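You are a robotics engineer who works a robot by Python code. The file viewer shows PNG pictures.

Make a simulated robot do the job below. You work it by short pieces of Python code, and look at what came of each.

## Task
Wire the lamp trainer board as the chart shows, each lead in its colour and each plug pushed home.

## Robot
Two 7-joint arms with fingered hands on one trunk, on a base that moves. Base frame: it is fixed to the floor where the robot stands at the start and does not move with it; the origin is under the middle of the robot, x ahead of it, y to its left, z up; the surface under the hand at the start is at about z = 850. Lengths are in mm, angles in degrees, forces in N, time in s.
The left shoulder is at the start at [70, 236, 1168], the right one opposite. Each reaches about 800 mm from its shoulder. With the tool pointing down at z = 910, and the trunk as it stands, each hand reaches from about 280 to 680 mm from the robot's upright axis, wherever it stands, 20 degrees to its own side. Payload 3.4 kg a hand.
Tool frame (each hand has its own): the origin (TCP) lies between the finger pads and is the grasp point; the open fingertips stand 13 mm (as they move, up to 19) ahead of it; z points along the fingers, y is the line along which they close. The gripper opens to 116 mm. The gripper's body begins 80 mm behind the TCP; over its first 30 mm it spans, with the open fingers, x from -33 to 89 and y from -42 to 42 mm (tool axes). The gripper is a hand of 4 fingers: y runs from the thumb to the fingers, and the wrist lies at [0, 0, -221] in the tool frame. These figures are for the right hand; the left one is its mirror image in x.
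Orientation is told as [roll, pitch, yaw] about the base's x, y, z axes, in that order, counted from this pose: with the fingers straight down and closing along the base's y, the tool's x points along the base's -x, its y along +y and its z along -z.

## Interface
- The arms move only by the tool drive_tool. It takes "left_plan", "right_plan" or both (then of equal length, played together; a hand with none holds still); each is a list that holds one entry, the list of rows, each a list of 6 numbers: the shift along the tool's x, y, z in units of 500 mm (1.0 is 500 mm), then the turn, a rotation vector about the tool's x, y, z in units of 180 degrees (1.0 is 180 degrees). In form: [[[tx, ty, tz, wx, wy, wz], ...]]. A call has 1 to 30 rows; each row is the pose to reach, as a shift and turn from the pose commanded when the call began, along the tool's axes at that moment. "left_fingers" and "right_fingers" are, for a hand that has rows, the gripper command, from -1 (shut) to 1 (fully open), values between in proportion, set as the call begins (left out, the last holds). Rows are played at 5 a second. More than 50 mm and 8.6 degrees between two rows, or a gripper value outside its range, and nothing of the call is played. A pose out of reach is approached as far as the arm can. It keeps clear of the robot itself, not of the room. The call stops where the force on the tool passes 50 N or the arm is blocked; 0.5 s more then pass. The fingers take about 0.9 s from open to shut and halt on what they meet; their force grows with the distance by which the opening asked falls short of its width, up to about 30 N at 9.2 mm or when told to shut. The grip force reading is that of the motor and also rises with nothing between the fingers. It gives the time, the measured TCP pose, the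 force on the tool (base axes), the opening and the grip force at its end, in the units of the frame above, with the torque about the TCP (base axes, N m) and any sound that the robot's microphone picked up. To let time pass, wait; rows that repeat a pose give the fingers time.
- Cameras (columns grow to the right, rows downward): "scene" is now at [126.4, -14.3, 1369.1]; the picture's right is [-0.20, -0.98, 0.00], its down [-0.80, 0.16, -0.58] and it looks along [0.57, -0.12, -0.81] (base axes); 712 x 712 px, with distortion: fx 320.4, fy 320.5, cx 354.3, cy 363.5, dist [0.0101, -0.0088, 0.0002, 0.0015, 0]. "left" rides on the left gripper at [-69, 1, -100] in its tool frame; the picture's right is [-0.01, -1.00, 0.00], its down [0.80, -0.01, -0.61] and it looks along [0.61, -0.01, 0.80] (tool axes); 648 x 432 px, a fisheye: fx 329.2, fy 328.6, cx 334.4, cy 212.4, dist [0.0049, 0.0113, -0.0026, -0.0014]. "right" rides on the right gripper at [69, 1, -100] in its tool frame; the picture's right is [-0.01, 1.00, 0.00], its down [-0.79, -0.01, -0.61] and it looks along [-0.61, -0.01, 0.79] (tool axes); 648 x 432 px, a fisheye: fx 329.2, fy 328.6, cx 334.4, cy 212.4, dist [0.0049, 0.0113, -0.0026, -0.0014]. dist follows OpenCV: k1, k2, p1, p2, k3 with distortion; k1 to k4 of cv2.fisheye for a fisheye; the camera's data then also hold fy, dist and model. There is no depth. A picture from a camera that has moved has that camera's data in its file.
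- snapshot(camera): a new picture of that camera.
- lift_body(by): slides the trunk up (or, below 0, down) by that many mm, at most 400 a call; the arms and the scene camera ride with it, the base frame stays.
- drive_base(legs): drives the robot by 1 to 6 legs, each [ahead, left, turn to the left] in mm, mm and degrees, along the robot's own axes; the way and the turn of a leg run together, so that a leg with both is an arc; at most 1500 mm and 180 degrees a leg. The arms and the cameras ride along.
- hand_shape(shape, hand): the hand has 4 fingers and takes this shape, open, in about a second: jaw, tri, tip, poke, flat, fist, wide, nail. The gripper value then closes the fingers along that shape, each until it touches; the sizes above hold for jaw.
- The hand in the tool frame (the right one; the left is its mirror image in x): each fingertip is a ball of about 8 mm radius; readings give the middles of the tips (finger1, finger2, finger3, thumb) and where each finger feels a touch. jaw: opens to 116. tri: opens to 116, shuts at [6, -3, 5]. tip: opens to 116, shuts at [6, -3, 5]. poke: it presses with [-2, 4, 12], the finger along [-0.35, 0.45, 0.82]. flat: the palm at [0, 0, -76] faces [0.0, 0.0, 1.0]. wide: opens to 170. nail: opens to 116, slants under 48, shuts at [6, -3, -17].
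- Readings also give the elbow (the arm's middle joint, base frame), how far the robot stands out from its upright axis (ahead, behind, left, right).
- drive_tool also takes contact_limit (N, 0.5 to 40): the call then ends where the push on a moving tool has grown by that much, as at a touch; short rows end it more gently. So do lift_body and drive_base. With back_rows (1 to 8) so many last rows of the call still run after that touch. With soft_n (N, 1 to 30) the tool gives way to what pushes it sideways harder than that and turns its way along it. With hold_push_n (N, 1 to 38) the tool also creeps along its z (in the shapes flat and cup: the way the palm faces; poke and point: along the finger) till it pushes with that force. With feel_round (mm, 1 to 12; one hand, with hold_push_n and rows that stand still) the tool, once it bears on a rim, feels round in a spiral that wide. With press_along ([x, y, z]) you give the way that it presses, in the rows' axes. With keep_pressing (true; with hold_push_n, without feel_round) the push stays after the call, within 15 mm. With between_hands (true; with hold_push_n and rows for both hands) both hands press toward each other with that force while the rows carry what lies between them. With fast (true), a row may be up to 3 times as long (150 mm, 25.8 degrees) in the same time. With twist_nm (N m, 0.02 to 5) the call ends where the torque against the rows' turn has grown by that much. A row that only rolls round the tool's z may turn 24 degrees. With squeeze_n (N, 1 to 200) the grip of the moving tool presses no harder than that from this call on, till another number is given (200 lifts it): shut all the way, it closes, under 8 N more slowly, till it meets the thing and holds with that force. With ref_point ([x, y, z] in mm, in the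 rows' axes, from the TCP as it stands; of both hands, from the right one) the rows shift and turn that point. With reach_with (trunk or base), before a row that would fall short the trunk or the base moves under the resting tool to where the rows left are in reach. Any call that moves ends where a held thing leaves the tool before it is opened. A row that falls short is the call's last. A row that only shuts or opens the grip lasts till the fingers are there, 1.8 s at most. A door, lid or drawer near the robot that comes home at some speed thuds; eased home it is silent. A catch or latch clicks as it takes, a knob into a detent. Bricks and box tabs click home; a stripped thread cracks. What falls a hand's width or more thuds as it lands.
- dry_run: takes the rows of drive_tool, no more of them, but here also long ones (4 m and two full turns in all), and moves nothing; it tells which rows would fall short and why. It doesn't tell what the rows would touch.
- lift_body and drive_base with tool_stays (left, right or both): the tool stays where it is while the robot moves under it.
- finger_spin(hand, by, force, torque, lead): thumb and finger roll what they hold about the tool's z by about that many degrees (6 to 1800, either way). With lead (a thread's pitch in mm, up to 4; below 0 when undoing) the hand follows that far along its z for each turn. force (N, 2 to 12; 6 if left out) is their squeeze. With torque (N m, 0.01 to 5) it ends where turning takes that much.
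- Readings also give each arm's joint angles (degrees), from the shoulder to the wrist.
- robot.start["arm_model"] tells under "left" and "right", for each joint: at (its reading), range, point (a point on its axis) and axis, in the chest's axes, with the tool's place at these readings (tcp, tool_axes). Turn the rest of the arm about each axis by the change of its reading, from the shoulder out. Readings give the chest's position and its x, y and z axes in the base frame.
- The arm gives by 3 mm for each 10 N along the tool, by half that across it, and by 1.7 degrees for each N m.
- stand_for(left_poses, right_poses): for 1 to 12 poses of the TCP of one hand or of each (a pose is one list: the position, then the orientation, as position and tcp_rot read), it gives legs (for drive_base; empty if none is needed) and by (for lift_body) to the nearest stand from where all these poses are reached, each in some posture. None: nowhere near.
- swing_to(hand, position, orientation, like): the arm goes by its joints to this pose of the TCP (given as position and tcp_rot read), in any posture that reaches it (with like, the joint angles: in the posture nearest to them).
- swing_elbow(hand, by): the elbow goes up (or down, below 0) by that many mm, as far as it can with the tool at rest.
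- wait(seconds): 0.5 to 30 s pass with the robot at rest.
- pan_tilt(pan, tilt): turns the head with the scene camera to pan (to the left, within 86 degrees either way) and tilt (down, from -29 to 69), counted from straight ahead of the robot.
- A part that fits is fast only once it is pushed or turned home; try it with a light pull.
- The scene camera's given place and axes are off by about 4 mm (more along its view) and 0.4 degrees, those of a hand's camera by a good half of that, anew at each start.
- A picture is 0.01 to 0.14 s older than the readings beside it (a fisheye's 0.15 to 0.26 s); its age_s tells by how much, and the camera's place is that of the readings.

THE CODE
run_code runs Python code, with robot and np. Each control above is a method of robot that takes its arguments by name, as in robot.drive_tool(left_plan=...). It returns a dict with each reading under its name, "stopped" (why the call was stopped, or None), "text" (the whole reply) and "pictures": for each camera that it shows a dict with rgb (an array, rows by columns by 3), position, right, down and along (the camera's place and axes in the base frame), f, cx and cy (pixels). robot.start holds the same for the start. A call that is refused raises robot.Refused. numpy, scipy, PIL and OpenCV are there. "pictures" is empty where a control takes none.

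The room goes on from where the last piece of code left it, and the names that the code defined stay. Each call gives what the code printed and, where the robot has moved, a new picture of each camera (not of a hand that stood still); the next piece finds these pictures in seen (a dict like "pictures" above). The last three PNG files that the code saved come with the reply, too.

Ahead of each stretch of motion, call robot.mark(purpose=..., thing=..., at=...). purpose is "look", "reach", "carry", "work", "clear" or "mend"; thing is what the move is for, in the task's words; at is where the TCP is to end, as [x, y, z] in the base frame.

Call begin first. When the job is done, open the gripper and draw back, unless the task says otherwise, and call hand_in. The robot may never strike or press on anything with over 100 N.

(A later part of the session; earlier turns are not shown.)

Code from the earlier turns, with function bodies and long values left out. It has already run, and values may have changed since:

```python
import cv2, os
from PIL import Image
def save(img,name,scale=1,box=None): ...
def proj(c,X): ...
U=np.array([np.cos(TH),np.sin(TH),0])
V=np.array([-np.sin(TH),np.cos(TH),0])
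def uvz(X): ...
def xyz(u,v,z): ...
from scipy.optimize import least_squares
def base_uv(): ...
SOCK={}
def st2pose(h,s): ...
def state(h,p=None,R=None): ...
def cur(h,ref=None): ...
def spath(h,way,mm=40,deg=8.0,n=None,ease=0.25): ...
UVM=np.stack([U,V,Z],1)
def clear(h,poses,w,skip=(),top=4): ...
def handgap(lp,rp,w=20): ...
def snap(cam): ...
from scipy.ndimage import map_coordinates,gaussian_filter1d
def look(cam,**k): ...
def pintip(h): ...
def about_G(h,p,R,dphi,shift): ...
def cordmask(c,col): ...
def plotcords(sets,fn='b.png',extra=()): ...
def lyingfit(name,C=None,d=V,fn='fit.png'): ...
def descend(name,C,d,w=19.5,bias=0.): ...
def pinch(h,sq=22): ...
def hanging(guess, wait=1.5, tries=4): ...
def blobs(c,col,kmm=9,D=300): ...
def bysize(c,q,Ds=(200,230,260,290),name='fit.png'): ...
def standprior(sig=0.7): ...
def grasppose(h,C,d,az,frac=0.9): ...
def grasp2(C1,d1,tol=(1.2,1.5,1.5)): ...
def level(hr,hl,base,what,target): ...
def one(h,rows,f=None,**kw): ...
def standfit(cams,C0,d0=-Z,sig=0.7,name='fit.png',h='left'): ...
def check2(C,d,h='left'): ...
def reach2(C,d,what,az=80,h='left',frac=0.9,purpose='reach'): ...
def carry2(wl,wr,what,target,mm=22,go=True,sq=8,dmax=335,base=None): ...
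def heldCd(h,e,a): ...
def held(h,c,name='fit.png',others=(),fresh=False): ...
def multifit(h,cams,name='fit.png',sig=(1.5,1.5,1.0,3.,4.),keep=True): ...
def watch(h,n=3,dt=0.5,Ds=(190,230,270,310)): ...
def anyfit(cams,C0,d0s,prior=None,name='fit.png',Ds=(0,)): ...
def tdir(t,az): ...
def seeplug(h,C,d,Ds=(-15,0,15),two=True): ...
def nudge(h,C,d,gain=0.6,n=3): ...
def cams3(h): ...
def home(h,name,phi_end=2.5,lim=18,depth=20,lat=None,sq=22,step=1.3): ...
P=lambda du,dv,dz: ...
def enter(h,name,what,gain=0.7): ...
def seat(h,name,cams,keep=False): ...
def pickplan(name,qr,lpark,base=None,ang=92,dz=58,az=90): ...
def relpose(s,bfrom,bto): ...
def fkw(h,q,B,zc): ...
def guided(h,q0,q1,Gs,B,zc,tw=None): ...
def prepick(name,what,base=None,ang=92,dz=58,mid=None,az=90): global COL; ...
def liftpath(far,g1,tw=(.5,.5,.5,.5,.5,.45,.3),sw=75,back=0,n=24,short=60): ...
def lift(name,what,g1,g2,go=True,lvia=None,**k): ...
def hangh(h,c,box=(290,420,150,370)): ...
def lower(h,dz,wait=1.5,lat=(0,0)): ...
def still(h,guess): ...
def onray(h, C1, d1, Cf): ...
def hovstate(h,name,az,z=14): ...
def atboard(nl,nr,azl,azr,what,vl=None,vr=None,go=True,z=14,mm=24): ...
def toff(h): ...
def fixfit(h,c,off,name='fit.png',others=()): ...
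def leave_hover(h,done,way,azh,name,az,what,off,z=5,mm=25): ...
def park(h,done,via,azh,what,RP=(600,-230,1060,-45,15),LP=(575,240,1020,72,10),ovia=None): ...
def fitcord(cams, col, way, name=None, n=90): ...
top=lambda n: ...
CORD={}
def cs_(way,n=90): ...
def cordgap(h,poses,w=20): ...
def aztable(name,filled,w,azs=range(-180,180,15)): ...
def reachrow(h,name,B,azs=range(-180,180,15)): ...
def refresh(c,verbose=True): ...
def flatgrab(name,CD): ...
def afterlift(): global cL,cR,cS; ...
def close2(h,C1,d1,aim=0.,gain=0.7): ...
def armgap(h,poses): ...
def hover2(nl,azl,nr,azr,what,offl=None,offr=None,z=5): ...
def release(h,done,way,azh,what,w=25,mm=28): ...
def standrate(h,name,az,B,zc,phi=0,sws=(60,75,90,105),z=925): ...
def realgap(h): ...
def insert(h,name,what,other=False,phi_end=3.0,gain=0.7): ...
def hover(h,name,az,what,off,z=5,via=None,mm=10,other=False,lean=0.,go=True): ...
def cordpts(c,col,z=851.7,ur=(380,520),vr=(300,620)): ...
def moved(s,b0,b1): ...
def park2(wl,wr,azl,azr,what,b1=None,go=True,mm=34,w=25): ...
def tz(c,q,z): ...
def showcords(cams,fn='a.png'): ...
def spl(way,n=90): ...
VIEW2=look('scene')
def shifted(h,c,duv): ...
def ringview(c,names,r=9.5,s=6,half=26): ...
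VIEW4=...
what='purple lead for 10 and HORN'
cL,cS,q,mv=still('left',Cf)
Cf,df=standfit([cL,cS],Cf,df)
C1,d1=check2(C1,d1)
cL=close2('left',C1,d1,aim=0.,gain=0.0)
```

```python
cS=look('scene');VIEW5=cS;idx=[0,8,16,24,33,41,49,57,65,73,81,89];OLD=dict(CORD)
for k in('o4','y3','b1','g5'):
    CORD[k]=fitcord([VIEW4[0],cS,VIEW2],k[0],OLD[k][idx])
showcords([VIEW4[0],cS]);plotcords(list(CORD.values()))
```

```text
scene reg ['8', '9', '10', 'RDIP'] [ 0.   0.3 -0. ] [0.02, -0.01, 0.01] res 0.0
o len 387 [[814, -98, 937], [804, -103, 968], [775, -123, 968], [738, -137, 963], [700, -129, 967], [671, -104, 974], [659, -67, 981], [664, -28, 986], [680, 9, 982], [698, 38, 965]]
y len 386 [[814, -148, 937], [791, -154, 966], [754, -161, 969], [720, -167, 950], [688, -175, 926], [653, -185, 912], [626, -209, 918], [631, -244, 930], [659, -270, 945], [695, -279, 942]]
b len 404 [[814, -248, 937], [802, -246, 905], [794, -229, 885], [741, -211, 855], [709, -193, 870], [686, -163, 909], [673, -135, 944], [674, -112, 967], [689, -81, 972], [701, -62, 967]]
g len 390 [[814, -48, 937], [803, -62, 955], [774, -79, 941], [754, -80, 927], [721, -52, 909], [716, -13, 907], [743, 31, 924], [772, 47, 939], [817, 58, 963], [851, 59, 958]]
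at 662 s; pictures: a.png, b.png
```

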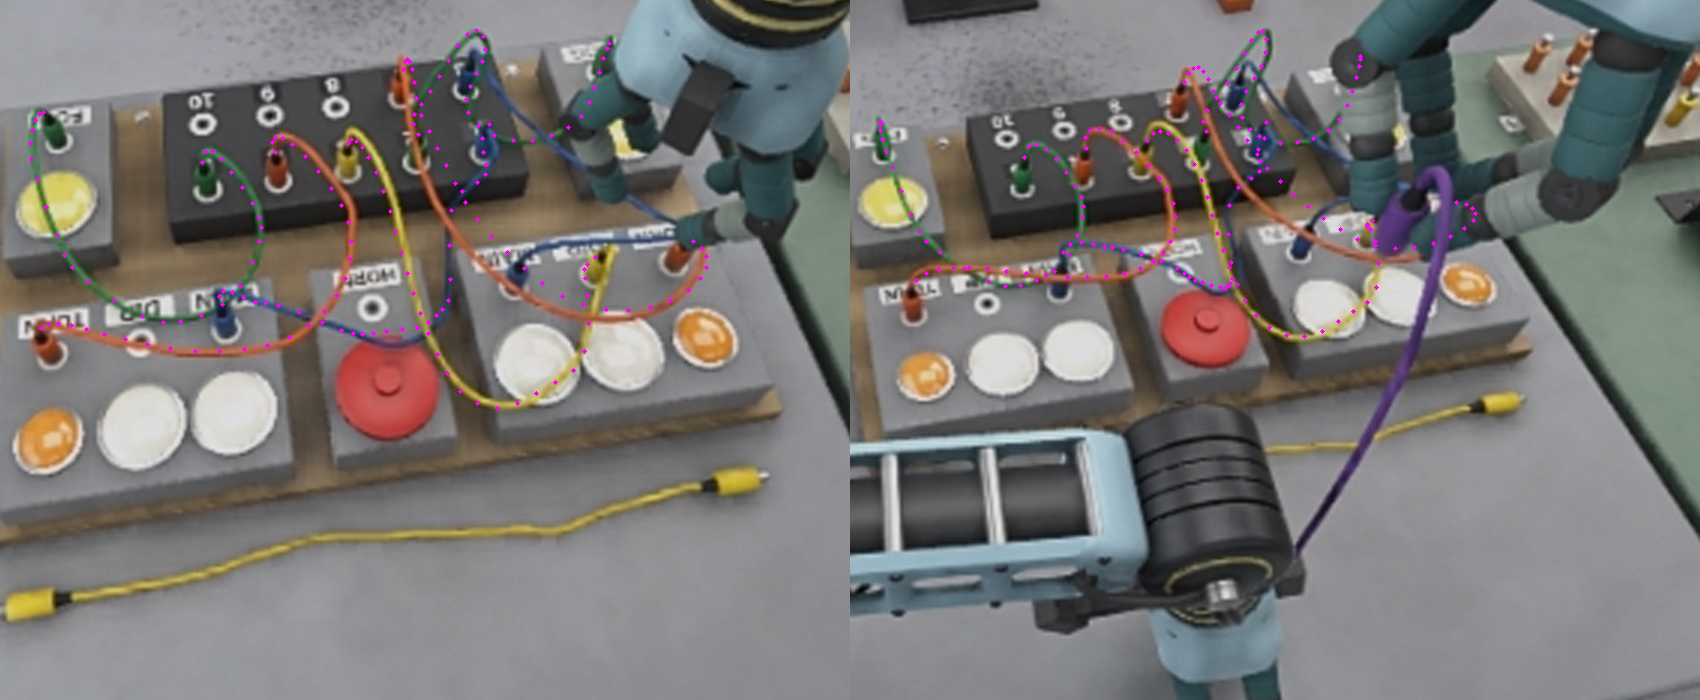

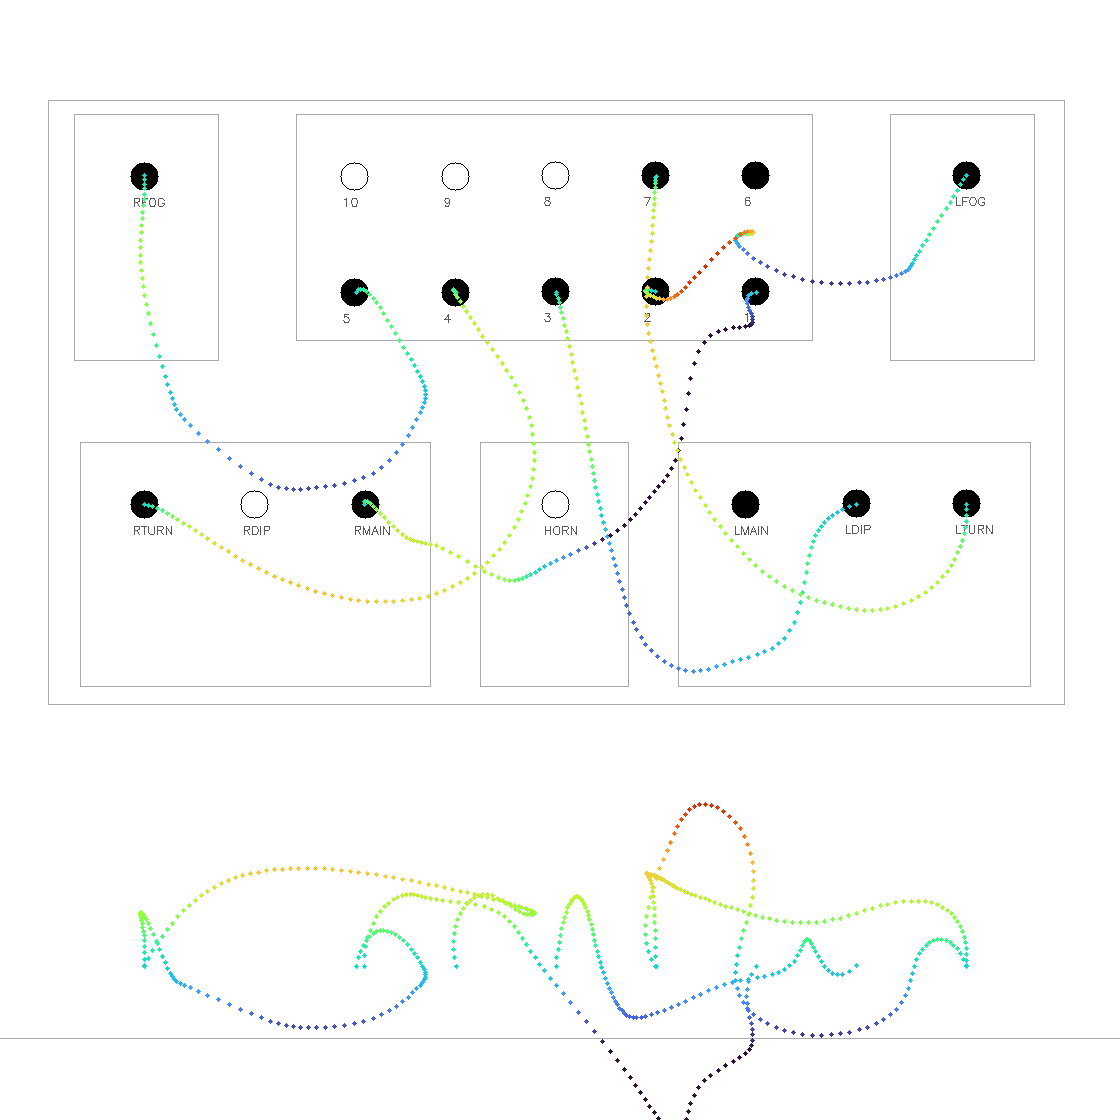

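```python
zc=1288
for B in [(320,-60,0),(320,0,0),(310,-40,-8),(300,-20,-10),(320,-80,-5)]:
    print(B)
    for az in (60,75): print('  L10',az,standrate('left','10',az,B,zc,phi=2,sws=(60,75,90)))
    for az in (0,): print('  RH',az,standrate('right','HORN',az,B,zc,phi=-7,sws=(60,75,90)))
for azl in (45,60,75,90):
  l=st2pose('left',[*SOCK['10'][:2],920,azl,2]);print('L',azl,cordgap('left',[l],14),clear('left',[l],22,top=3))
  print('   ',[(azr,handgap([l],[st2pose('right',[*SOCK['HORN'][:2],925,azr,-7])])) for azr in(-10,0)])
for azr in (-15,-8,0,8): r=st2pose('right',[*SOCK['HORN'][:2],920,azr,2]);print('R',azr,cordgap('right',[r],14),clear('right',[r],22,top=4))
```

```text
(320, -60, 0)
  L10 60 [(60, 26, 41, 53), (75, 27, 41, 55), (90, 27, 41, 62)]
  L10 75 [(60, 31, 52, 36), (75, 33, 52, 39), (90, 34, 52, 49)]
  RH 0 [(60, 10, 82, 295), (75, 19, 82, 295), (90, 29, 82, 295)]
(320, 0, 0)
  L10 60 far
  L10 75 [(60, 19, 38, 40), (75, 20, 38, 43), (90, 21, 38, 50)]
  RH 0 [(60, 8, 87, 295), (75, 17, 87, 295), (90, 27, 87, 295)]
(310, -40, -8)
  L10 60 [(60, 30, 52, 28), (75, 36, 52, 33), (90, 40, 52, 46)]
  L10 75 [(60, 32, 61, 18), (75, 39, 61, 24), (90, 45, 61, 38)]
  RH 0 [(60, 10, 69, 295), (75, 18, 69, 295), (90, 26, 69, 295)]
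(300, -20, -10)
  L10 60 [(60, 31, 48, 31), (75, 36, 48, 36), (90, 38, 48, 47)]
  L10 75 [(60, 33, 58, 19), (75, 39, 58, 25), (90, 43, 58, 38)]
  RH 0 [(60, 10, 63, 295), (75, 17, 63, 295), (90, 25, 63, 295)]
(320, -80, -5)
  L10 60 [(60, 28, 57, 32), (75, 35, 57, 37), (90, 42, 57, 49)]
  L10 75 [(60, 31, 65, 23), (75, 38, 65, 28), (90, 46, 65, 41)]
  RH 0 [(60, 11, 72, 295), (75, 20, 72, 295), (90, 28, 72, 295)]
L 45 {'y3': (104, 'Btip'), 'b1': (134, 'Bfin'), 'g2': (141, 'Bfin'), 'o4': (69, 'Btip'), 'o7': (121, 'Bfin'), 'g5': (30, 'Afin')} [(5.5, 'fuse', 'Atip', 0), (22.2, 'fogR', 'Afin', 0), (26.8, 'plugRFOG', 'Afin', 0)]
    [(-10, (78, 'wrist', 'wrist', 0)), (0, (62, 'wrist', 'wrist', 0))]
L 60 {'y3': (108, 'Btip'), 'b1': (123, 'Bfin'), 'g2': (147, 'Btip'), 'o4': (65, 'Bfin'), 'o7': (132, 'Bfin'), 'g5': (29, 'Bfin')} [(3.1, 'fuse', 'Atip', 0), (20.9, 'fogR', 'Atip', 0), (24.7, 'plug5', 'Bfin', 0)]
    [(-10, (79, 'wrist', 'wrist', 0)), (0, (63, 'wrist', 'wrist', 0))]
L 75 {'y3': (104, 'Btip'), 'b1': (115, 'Bfin'), 'g2': (148, 'Btip'), 'o4': (58, 'Bfin'), 'o7': (138, 'Btip'), 'g5': (20, 'Bfin')} [(2.5, 'fuse', 'Atip', 0), (16.5, 'plug5', 'Bfin', 0), (21.7, 'fogR', 'Atip', 0)]
    [(-10, (78, 'wrist', 'wrist', 0)), (0, (61, 'wrist', 'wrist', 0))]
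L 90 {'y3': (99, 'Bfin'), 'b1': (109, 'Bfin'), 'g2': (143, 'Bfin'), 'o4': (49, 'Bfin'), 'o7': (142, 'Btip'), 'g5': (12, 'Bfin')} [(4.9, 'fuse', 'Atip', 0), (9.6, 'plug5', 'Bfin', 0), (25.1, 'fogR', 'Atip', 0)]
    [(-10, (74, 'wrist', 'wrist', 0)), (0, (57, 'wrist', 'wrist', 0))]
R -15 {'y3': (-6, 'Bfin'), 'b1': (10, 'Btip'), 'g2': (7, 'cam'), 'o4': (-8, 'Aprox'), 'o7': (-3, 'Aprox'), 'g5': (29, 'Afin')} [(2.5, 'horn', 'Atip', 0), (15.3, 'hornb', 'Btip', 0), (25.8, 'hlL', 'Afin', 0), (34.6, 'fuse', 'Afin', 0)]
R -8 {'y3': (-5, 'Bfin'), 'b1': (12, 'Btip'), 'g2': (19, 'cam'), 'o4': (-1, 'Aprox'), 'o7': (1, 'Aprox'), 'g5': (23, 'Afin')} [(2.8, 'horn', 'Atip', 0), (17.5, 'hornb', 'Btip', 0), (29.6, 'hlL', 'Afin', 0), (35.8, 'plug3', 'cam', 0)]
R 0 {'y3': (-4, 'Bfin'), 'b1': (14, 'Btip'), 'g2': (34, 'cam'), 'o4': (6, 'Aprox'), 'o7': (6, 'Aprox'), 'g5': (20, 'Afin')} [(3.9, 'horn', 'Atip', 0), (19.5, 'hornb', 'Btip', 0), (34.5, 'plug3', 'cam', 0), (34.6, 'hlL', 'Afin', 0)]
R 8 {'y3': (-2, 'Bfin'), 'b1': (16, 'Btip'), 'g2': (39, 'Aprox'), 'o4': (13, 'Bfin'), 'o7': (12, 'Bfin'), 'g5': (18, 'Afin')} [(2.8, 'horn', 'Atip', 0), (17.0, 'hornb', 'Btip', 0), (30.8, 'hlR', 'Afin', 0), (35.8, 'plug3', 'cam', 0)]
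at 662 s; pictures: none, as the robot has not moved
```

```python
wl=[[458,-82,935,84,2],[515,10,1035,74,2],[585,105,1112,64,2]]
wr=[[503,-113,1232,-57,-1],[512,-115,1190,-42,-4],[520,-100,1122,-24,-7]]
carry2(wl,wr,what,'10',go=False)
b0=np.array(base_uv());b1=np.array([322,-72,-16.])
for h,s in(('left',wl[-1]),('right',wr[-1])):
    ps=[st2pose(h,moved(s,b0,b0+(b1-b0)*t)) for t in np.linspace(0,1,20)];print(h,moved(s,b0,b1),clear(h,ps,14,top=2))
```

```text
18 [340, 323, 307, 290, 272, 254, 236, 221, 208, 199, 193, 189, 189, 192, 198, 209, 215, 215] (56, 'wrist', 'Btip', 4) [(44.4, 'table', 'Atip', 0), (115.1, 'hlR', 'Afin', 0)] [(199.2, 'hornb', 'Atip', 16), (204.1, 'hornk', 'Atip', 16)]
end q [ 74.  25. -65. 104. -92. 100.  50.] elbow [ 506.  434. 1228.] maxerr 0.0 min margin 14 low elbow 1128
end q [ 111.   63. -108.  115.  -59.   93.  -15.] elbow [ 402. -361. 1335.] maxerr 0.0 min margin 14 low elbow 1335
every row is in reach
NOT MOVED
left [ 721.6  -74.6 1112.    63.6    2. ] [(97.0, 'chart', 'cam', 7), (151.8, 'plugRMAIN', 'Atip', 19)]
right [ 655.2 -279.2 1122.   -24.4   -7. ] [(155.9, 'plugLDIP', 'Atip', 19), (157.5, 'plugLMAIN', 'Atip', 17)]
at 662 s; pictures: scene
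```

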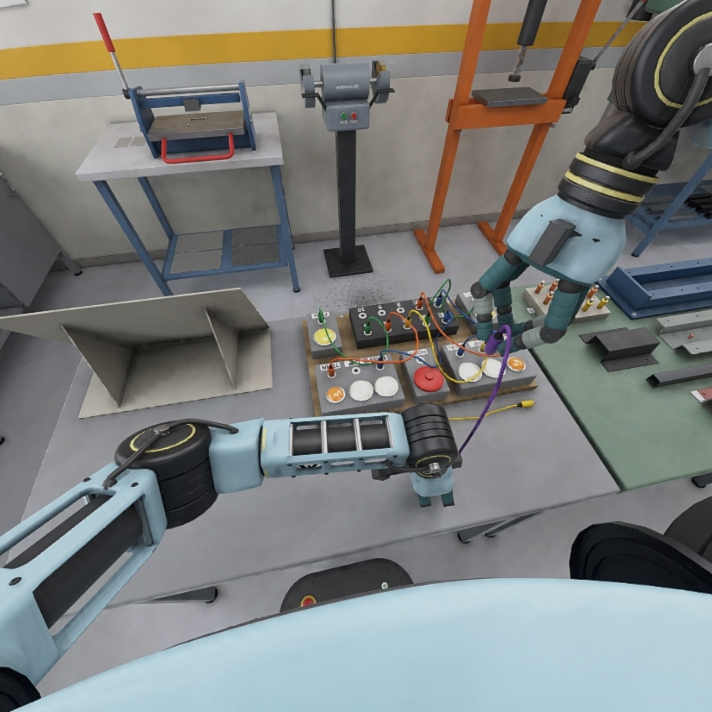

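```python
if carry2(wl,wr,what,'10',base=(322,-72,-16)):
    cR=look('right');cL=look('left');cS=look('scene');held('right',cR,name='a.png');held('left',cL,name='b.png');print(toff('left'),toff('right'))
```

```text
18 [340, 323, 307, 290, 272, 254, 236, 221, 208, 199, 193, 189, 189, 192, 198, 209, 215, 215] (56, 'wrist', 'Btip', 4) [(44.4, 'table', 'Atip', 0), (115.1, 'hlR', 'Afin', 0)] [(199.2, 'hornb', 'Atip', 16), (204.1, 'hornk', 'Atip', 16)]
end q [ 74.  25. -65. 104. -92. 100.  50.] elbow [ 506.  434. 1228.] maxerr 0.0 min margin 14 low elbow 1128
end q [ 111.   63. -108.  115.  -59.   93.  -15.] elbow [ 402. -361. 1335.] maxerr 0.0 min margin 14 low elbow 1335
every row is in reach
stopped None clock 668.1 base [328.2 -74.2 -16.2] chest z 1289.5
left [ 731.7  -80.3 1110.7   63.6    1.7] F [ 0.9  0.5 -0.8] w 4.2 g 8.1 q [74.4, 24.9, -66.1, 102.7, -91.5, 99.7, 49.0] el [ 646.  252. 1231.] tips [[-19.3, 5.0, 3.7], [19.3, 10.4, 3.9], [19.1, -14.6, 4.0], [-18.6, -6.6, 3.8]]
right [ 660.4 -287.3 1121.7  -24.6   -6.9] F [ 0.4 -0.5 -0.8] w 3.3 g 7.6 q [110.7, 63.0, -107.0, 115.3, -59.9, 93.2, -14.7] el [ 538. -543. 1333.] tips [[18.8, 4.4, 3.8], [-18.5, 12.7, 5.5], [-18.7, -12.3, 5.1], [19.1, -5.6, 2.6]]
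  > left_touch: [-, [17.5, 5.5, 3.3], [18.3, -7.1, 4.4], -]
  > right_touch: [-, [-18.5, 8.1, 4.6], [-19.4, -6.2, 4.6], -]
  > stops so far: 1
right reg ['RDIP'] [-4.  -0.6  0.1] [0.02, 0.05, 0.08] res 0.4
left reg ['8', 'HORN'] [-1.6  0.2  0.3] [0.0, 0.01, -0.06] res 0.1
scene reg ['8', '9', 'HORN'] [-0.1  0.1  0. ] [0.01, -0.0, 0.0] res 0.0
right held: off 0.1 [ 0.4  0.5 -1.1] [ 9.  -2.4] ([27], 19.9)
left held: off 1.7 [ 2.  -0.8 -1.3] [ 0.4 -1.4] ([30], 11.7)
1.1000000000000014 0.05000000000000071
at 668 s; pictures: scene, right, left, a.png, b.png
```

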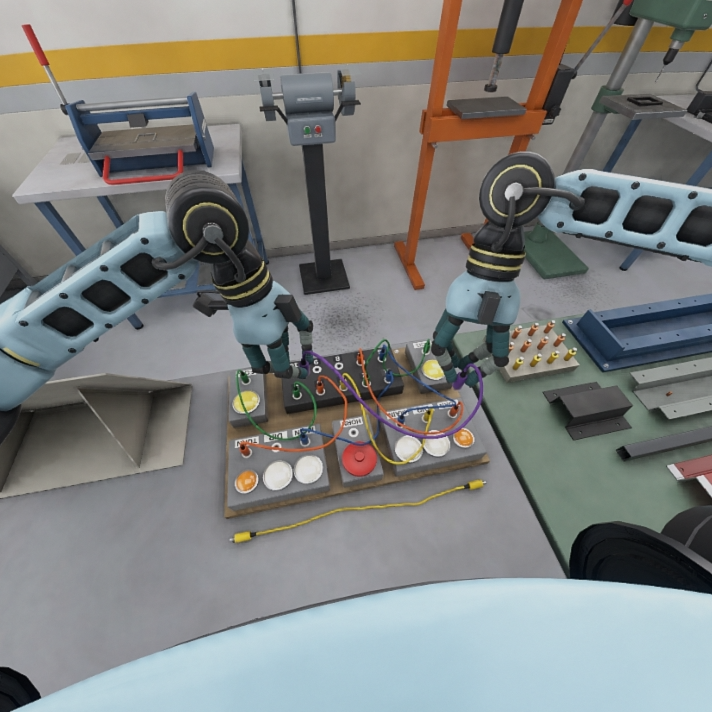

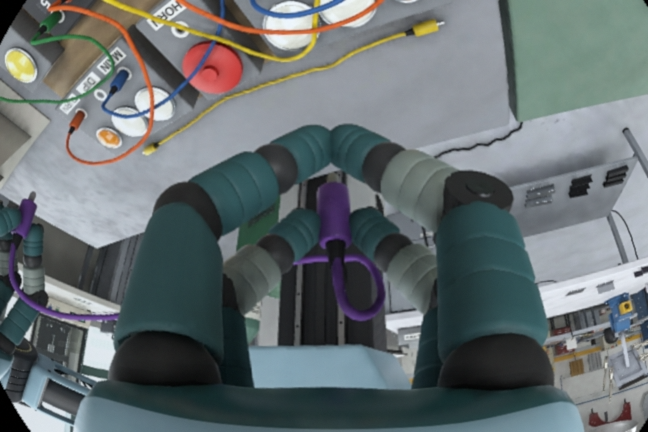

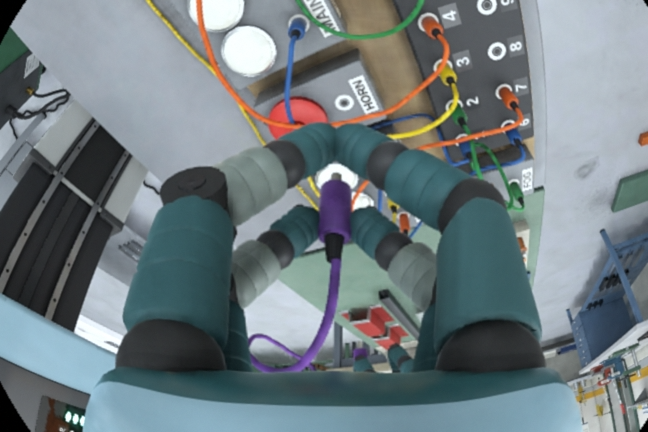

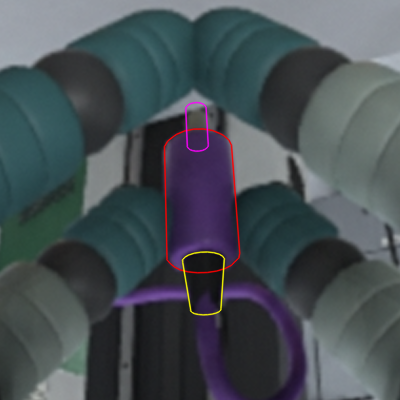

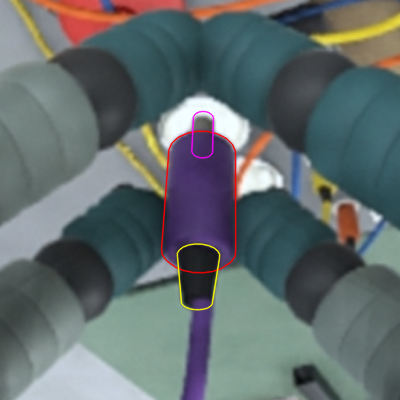

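```python
multifit('left',[cL,cR],name='fit.png')
azl,azr=62,-1
hl=hovstate('left','10',azl,14);hr=hovstate('right','HORN',azr,14);print(hl,hr)
vl=[[825,-55,1088,62,1],[870,-44,1025,62,1],hl+[0,2,35,0,0]]
vr=[[685,-215,1098,-12,-7],[710,-152,1035,-1,-7],np.r_[hr[:3]+[3,-1,38],hr[3:]]]
atboard('10','HORN',azl,azr,what,vl,vr,go=False,mm=20)
lp=spath('left',[cur('left',70)]+vl+[hl],mm=10);rp=spath('right',[cur('right',-20)]+vr+[hr],mm=10);print(cordgap('left',lp,14),cordgap('right',rp,14),armgap('left',lp))
print([(round(state('right',*p)[2]),cordgap('right',[p],14)['o4'],cordgap('right',[p],14)['y3']) for p in rp[-8:]])
```

```text
left multi [ 2.3 -0.8 -1.7] [-0.2 -1.3] ([30, 31], 41.2)
[870.1 -49.1 942.1  62.    0.2] [ 707.2 -147.2  943.1   -1.    -7.5]
[870.1 -49.1 942.1  62.    0.2] [ 707.2 -147.2  943.1   -1.    -7.5]
17 [217, 216, 216, 215, 214, 212, 207, 202, 197, 194, 192, 191, 189, 189, 189, 190, 190] (68, 'wrist', 'wrist', 14) [(23.5, 'fuse', 'Atip', 15), (28.4, 'plug5', 'Bfin', 14)] [(19.7, 'horn', 'Atip', 14), (31.1, 'hornb', 'Btip', 15)]
end q [  67.   11.  -73.   52. -100.   83.    9.] elbow [ 655.  187. 1192.] maxerr 0.0 min margin 15 low elbow 1192
end q [  87.   21. -112.   84.  -70.   78.  -32.] elbow [ 661. -386. 1265.] maxerr 0.0 min margin 22 low elbow 1265
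every row is in reach
NOT MOVED
{'y3': (104, 'Btip'), 'b1': (125, 'Bfin'), 'g2': (143, 'Btip'), 'o4': (59, 'Btip'), 'o7': (132, 'Btip'), 'g5': (30, 'Bfin')} {'y3': (-6, 'Atip'), 'b1': (24, 'Btip'), 'g2': (32, 'palm'), 'o4': (-8, 'Btip'), 'o7': (-2, 'Afin'), 'g5': (28, 'Afin')} 43
[(1005, (18, 'Atip'), (14, 'Atip')), (996, (9, 'Atip'), (5, 'Atip')), (986, (-1, 'Atip'), (-4, 'Atip')), (977, (-7, 'Atip'), (-6, 'Atip')), (967, (-8, 'Btip'), (-1, 'Afin')), (957, (-4, 'Bfin'), (4, 'Afin')), (948, (1, 'Bfin'), (-1, 'Btip')), (943, (4, 'Bfin'), (-4, 'Bfin'))]
at 668 s; pictures: scene, fit.png
```

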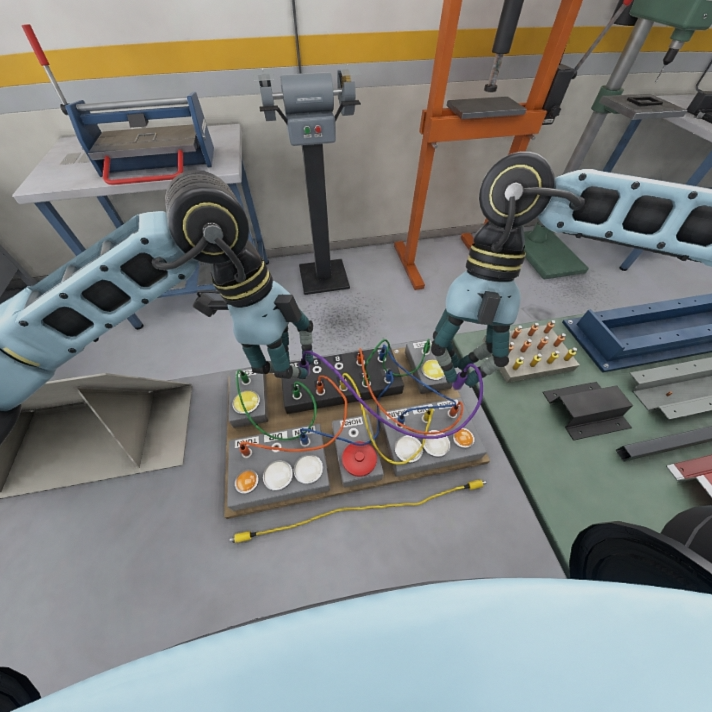

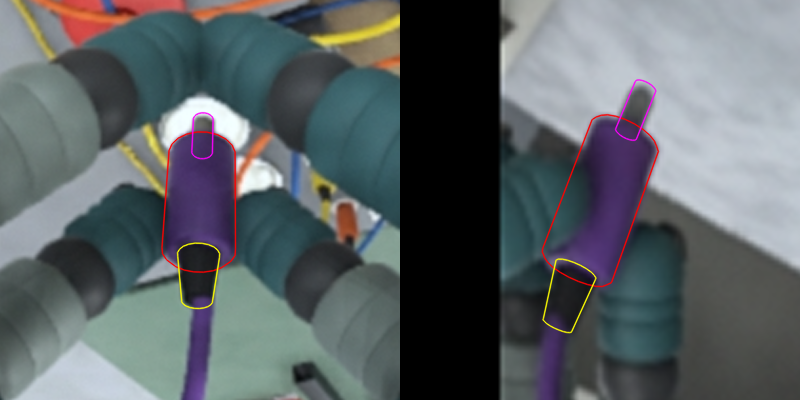

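```python
vr=[[680,-215,1098,-12,-7],[698,-153,1035,-1,-7],[698,-150.5,975,-1,-7.5],[703,-149.5,954,-1,-7.5]]
vl=[[825,-55,1088,62,1],[870,-44,1025,62,1],hl+[0,2,35,0,0],hl+[0,1,12,0,0]]
out=atboard('10','HORN',azl,azr,what,vl,vr,mm=18)
if out: cL,cR,cS=out;save(cS['rgb'],'s.png',5,(220,290,450,490));print(toff('left'),toff('right'),realgap('left'))
```

```text
[870.1 -49.1 942.1  62.    0.2] [ 707.2 -147.2  943.1   -1.    -7.5]
18 [217, 217, 217, 217, 217, 216, 213, 210, 207, 205, 203, 203, 202, 201, 199, 194, 190, 190] (68, 'wrist', 'wrist', 16) [(23.5, 'fuse', 'Atip', 16), (28.4, 'plug5', 'Bfin', 15)] [(19.7, 'horn', 'Atip', 15), (31.1, 'hornb', 'Btip', 16)]
end q [  67.   11.  -73.   52. -100.   83.    9.] elbow [ 655.  187. 1192.] maxerr 0.0 min margin 15 low elbow 1192
end q [  87.   21. -112.   84.  -70.   78.  -32.] elbow [ 661. -386. 1265.] maxerr 0.0 min margin 22 low elbow 1265
every row is in reach
stopped None clock 673.0 base [328.2 -74.2 -16.2] chest z 1290.7
left [869.5 -49.3 943.   61.9   0.1] F [-0.3 -0.3 -0.5] w 4.2 g 8.0 q [67.2, 12.6, -73.7, 54.3, -99.8, 82.4, 9.8] el [ 651.  193. 1190.] tips [[-19.3, 5.0, 3.7], [19.3, 10.4, 3.9], [19.1, -14.6, 4.0], [-18.6, -6.6, 3.8]]
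right [ 706.9 -145.   941.1   -0.9   -7.3] F [-0.9 -0.1 -0.3] w 3.3 g 8.1 q [86.0, 20.9, -110.8, 84.1, -71.3, 78.1, -30.8] el [ 659. -388. 1262.] tips [[18.8, 4.4, 3.8], [-18.5, 12.7, 5.5], [-18.7, -12.3, 5.1], [19.1, -5.6, 2.6]]
  > left_touch: [-, [18.0, 6.7, 4.7], [17.6, -8.5, 3.4], -]
  > right_touch: [-, [-17.6, 8.0, 5.3], [-18.9, -6.0, 5.3], -]
  > stops so far: 1
left no sockets seen
right no sockets seen
scene reg ['9', '10'] [0.  0.1 0. ] [0.01, -0.0, 0.0] res 0.1
left multi [ 2.  -0.7 -1.3] [ 0.2 -0.4] ([30, 0], 6.0)
tip - socket [-1.9  0.3 12.4] lean [ 0.8 -0.2]
right multi [ 0.9  0.5 -1.4] [ 8.  -2.1] ([31, 0], 11.1)
tip - socket [ 1.   5.3 13.2] lean [0.8 1.9]
1.1999999999999993 0.75 (40, array([ 903.,   20., 1154.]), array([ 651.,  193., 1190.]))
at 673 s; pictures: scene, right, left, a.png, b.png, s.png
```

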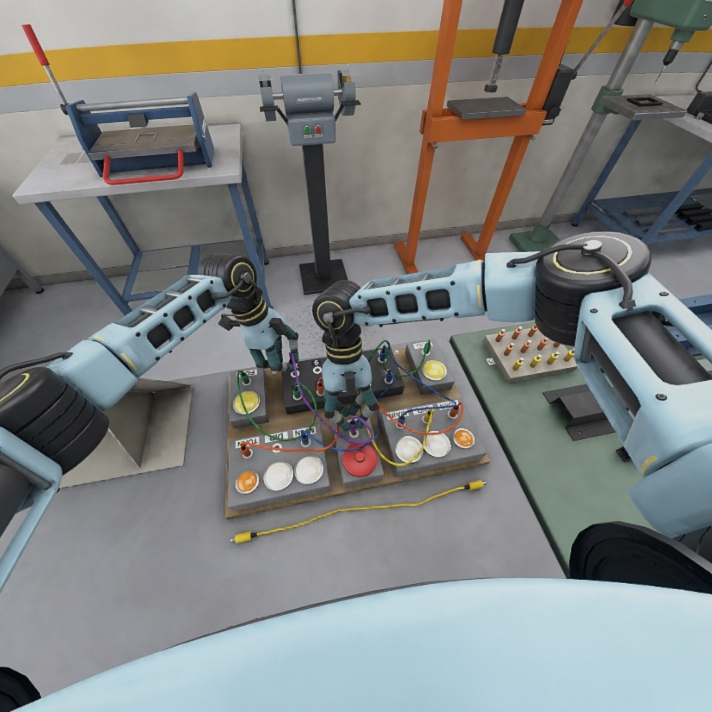

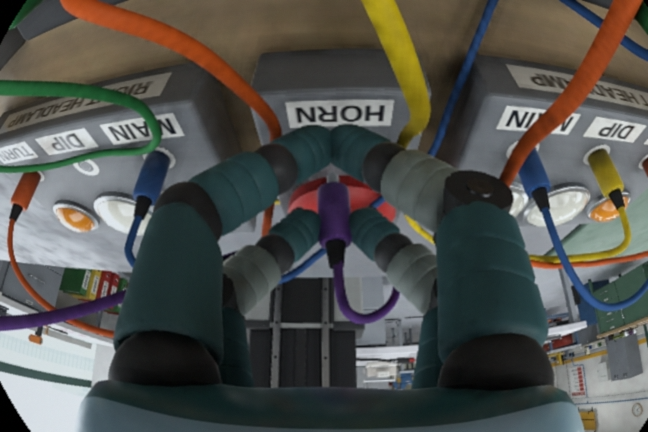

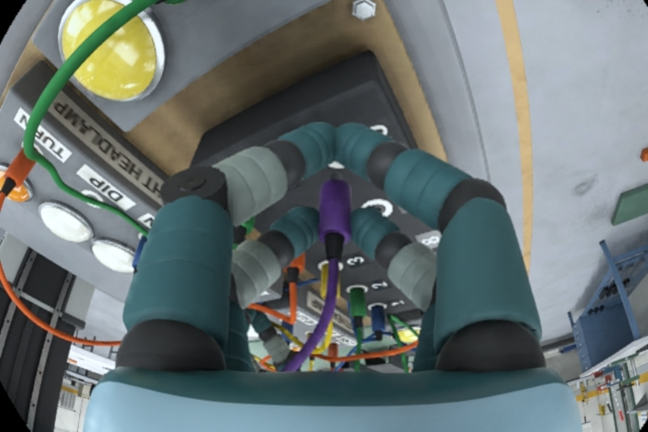

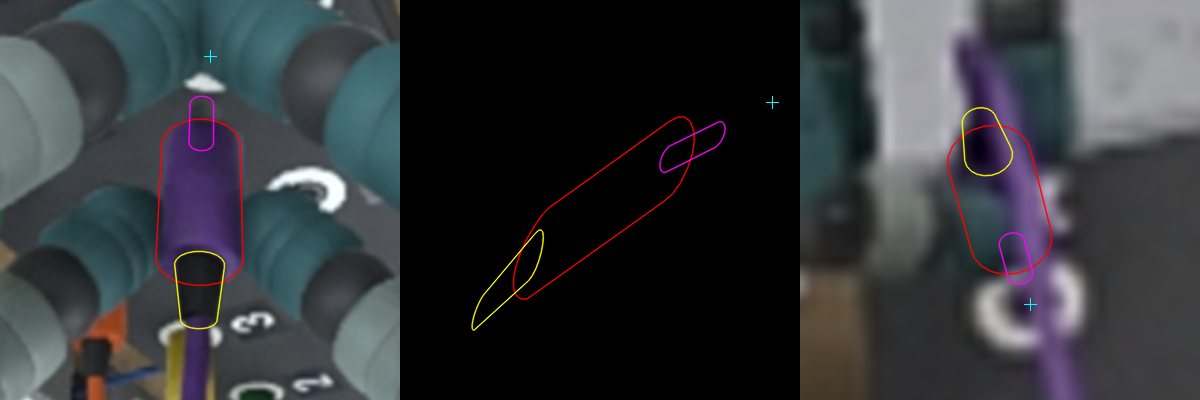

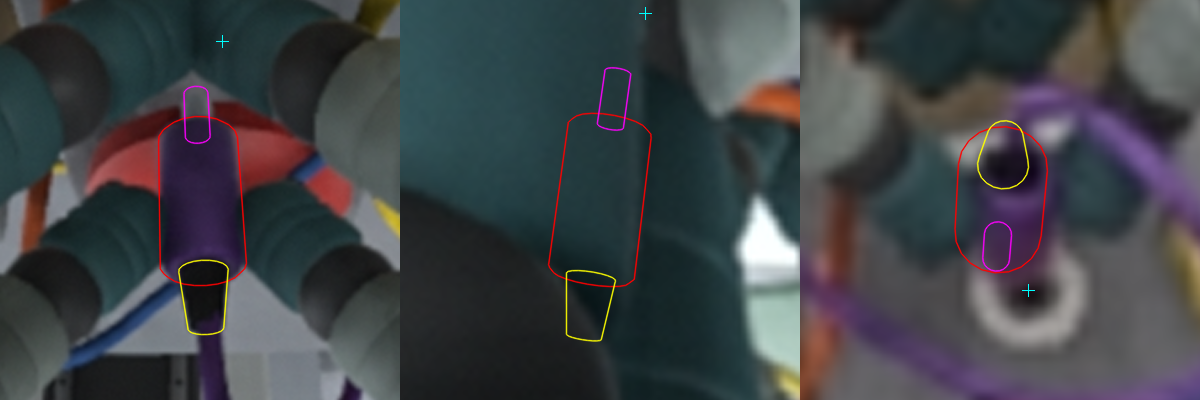

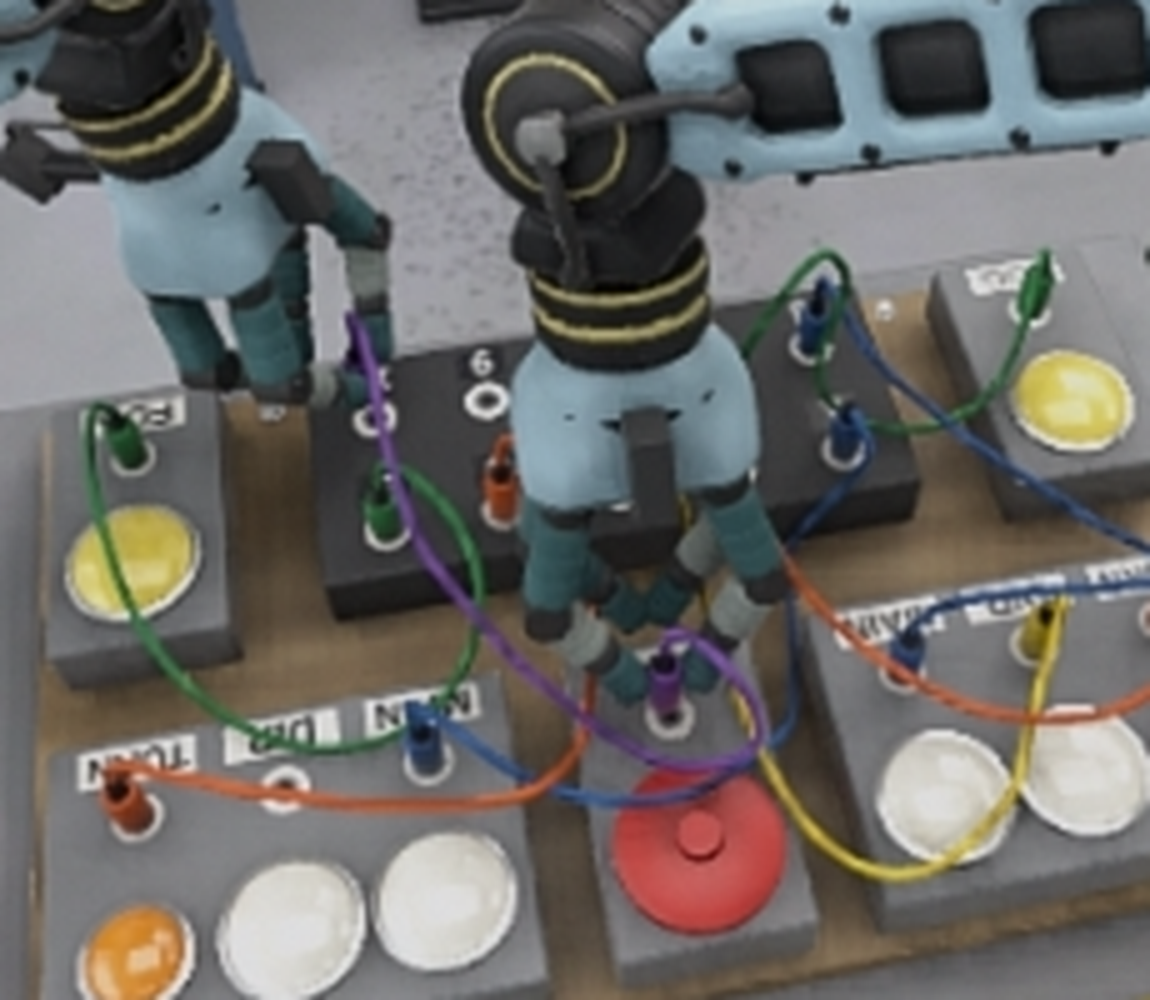

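```python
def rimreg(h,c,init=(0,0,0),r=10.0,show=None,verbose=True):
    g=cv2.GaussianBlur(c['rgb'].min(2).astype(np.float32),(0,0),0.5);sat=(c['rgb'].max(2).astype(np.float32)-c['rgb'].min(2))/np.maximum(c['rgb'].max(2),1);H,W=g.shape
    a=np.linspace(0,2*np.pi,48,endpoint=False);ring=np.outer(np.cos(a),U)+np.outer(np.sin(a),V);x=xyz(*init);samp=lambda im,q:map_coordinates(im,[q[...,1].clip(0,H-1),q[...,0].clip(0,W-1)],order=1)
    for rng in(4.,2.5,1.5):
        c2=dict(c);c2['position']=c['position']+x;obs=[]
        for n,P3 in SOCK.items():
            S_=xyz(*P3);q0=proj(c2,S_)[0]
            if not(4<q0[0]<W-4 and 4<q0[1]<H-4) or (S_-c2['position'])@c['along']<0 or np.linalg.norm(S_-c2['position'])>260: continue
            X=S_+r*ring;q=proj(c2,X);t=proj(c2,S_+r*np.roll(ring,-1,0))-proj(c2,S_+r*np.roll(ring,1,0));nr=np.c_[t[:,1],-t[:,0]];nr/=np.linalg.norm(nr,axis=1)[:,None];nr*=np.sign(((q-q0)*nr).sum(1))[:,None]
            ss=np.arange(-rng-1.5,rng+1.51,0.25)
            for i in range(len(a)):
                if not(3<q[i,0]<W-4 and 3<q[i,1]<H-4): continue
                pr=samp(g,q[i]+ss[:,None]*nr[i]);sp=samp(sat,q[i]+ss[:,None]*nr[i]);dd=pr[:-4]-pr[4:];j=int(np.argmax(dd[4:-4]))+4
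                ins,outs=pr[j-3:j+1].max(),pr[min(j+8,len(pr)-1)]
                if dd[j]>14 and ins>115 and sp[j-2]<0.14 and sp[min(j+8,len(pr)-1)]<0.2 and 4<j<len(dd)-5: obs.append((X[i],q[i]+ss[j+2]*nr[i],nr[i],n,r*ring[i]))
        if len(obs)<12: print(h,'few rim points');return c
        X=np.array([o[0] for o in obs]);Q=np.array([o[1] for o in obs]);N=np.array([o[2] for o in obs])
        def res(y):
            c3=dict(c);c3['position']=c['position']+y[:3];return np.r_[(((proj(c3,X)-Q)*N).sum(1)+y[3])/0.5,(y[:3]-xyz(*init))/1.5,y[3]/0.3]
        f=least_squares(res,np.r_[x,0],loss='cauchy');x=f.x[:3]
    from collections import Counter
    J=f.jac;sd=np.sqrt(np.diag(UVM.T@np.linalg.inv(J.T@J)[:3,:3]@UVM))
    if verbose: print(h,'rim reg',uvz(x),'sd',sd.round(1),dict(Counter(o[3] for o in obs)),'med res %.2f'%np.median(np.abs(f.fun[:-4]*0.5)))
    c2=shifted(h,c,uvz(x))
    if show: Image.fromarray(ringview(c2,[n for n,_ in Counter(o[3] for o in obs).most_common(5)],r=r)).save(show)
    return c2
cR=rimreg('right',snap('right'),(-3.3,-0.3,0),show='a.png');cL=rimreg('left',snap('left'),(-0.8,0,0),show='b.png')
print(uvz(pintip('right')[0]-xyz(*SOCK['HORN'])),uvz(pintip('left')[0]-xyz(*SOCK['10'])))
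```

```text
right rim reg [-3.3 -1.7 -0.6] sd [0.1 0.1 0.1] {'RTURN': 12, 'RDIP': 30, 'RMAIN': 19, 'LMAIN': 17, 'LDIP': 33} med res 0.25
left rim reg [0.7 0.9 1.3] sd [0.1 0.1 0.1] {'3': 28, '9': 27, '10': 6, 'RTURN': 12, 'RDIP': 25} med res 0.17
[-2.3  3.6 12.6] [-1.2  1.2 13.7]
at 673 s; pictures: a.png, b.png
```

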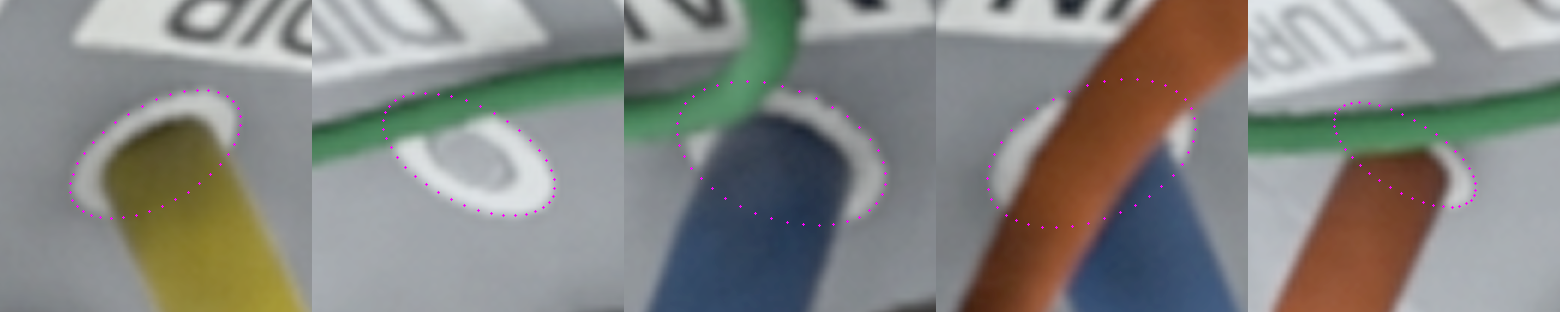

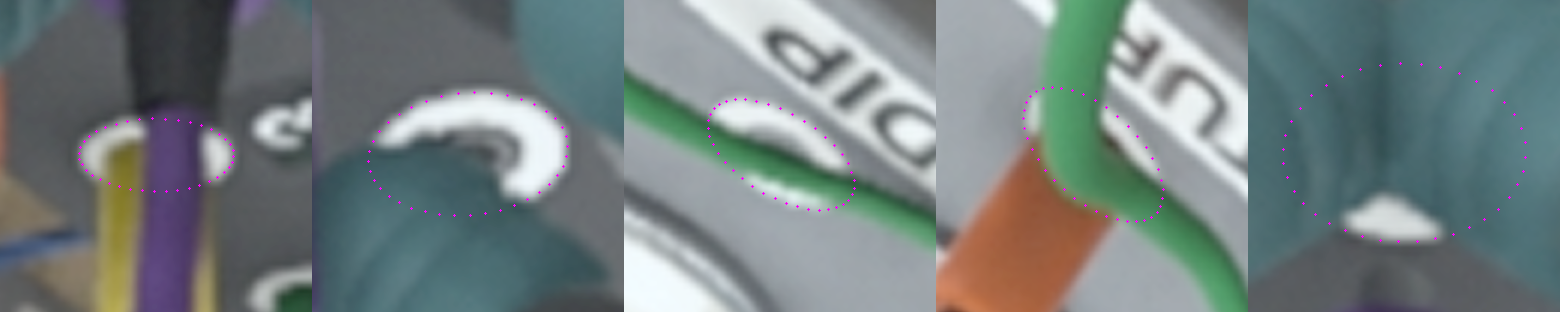

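```python
look0=look;RIM={'right':(-3.3,-1.0,-0.3),'left':(0.2,0.5,0.7)}
def look(cam,verbose=True):
    if cam=='scene': return look0(cam,verbose=verbose)
    return rimreg(cam,snap(cam),RIM[cam],verbose=verbose)
fixfit('left',cL,2.0,None);fixfit('right',cR,0.7,None)
cL,cR,cS=hover2('10',azl,'HORN',azr,what,offl=2.0,offr=0.7);print(realgap('left'))
```

```text
left fixed-depth fit [ 2.  -0.7 -1.2] [ 0.4 -0.3] ([30], 5.9)
right fixed-depth fit [ 0.7  0.5 -1.2] [ 8.  -2.1] ([31], 10.7)
[(14.5, 'fuse', 'Atip', 2), (26.8, 'plug5', 'Bfin', 4)] [(9.9, 'horn', 'Atip', 4), (24.3, 'hornb', 'Btip', 2)] (64, 'wrist', 'wrist', 4)
None 0.8000000000000007 0.0
left rim reg [-1.1 -0.3  2.2] sd [0.1 0.1 0.1] {'3': 19, '9': 10, '10': 11, 'RTURN': 22, 'RDIP': 22} med res 0.21
right rim reg [-3.1 -0.7  0.1] sd [0.1 0.1 0.1] {'RTURN': 18, 'RDIP': 29, 'RMAIN': 19, 'HORN': 9, 'LMAIN': 24, 'LDIP': 33, 'LTURN': 19} med res 0.19
left fixed-depth fit [ 2.  -0.8 -1.2] [ 0.3 -0.5] ([30], 7.5)
tip - socket [ 1.2 -1.4  6. ] lean [0.1 0.1]
right fixed-depth fit [ 0.7  0.5 -1.3] [ 6.9 -1.9] ([28], 14.9)
tip - socket [-0.3 -0.8  6.7] lean [-1.3 -0.1]
(45, array([ 909.,   17., 1148.]), array([ 654.,  180., 1192.]))
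at 674 s; pictures: scene, right, left, a.png, b.png
```

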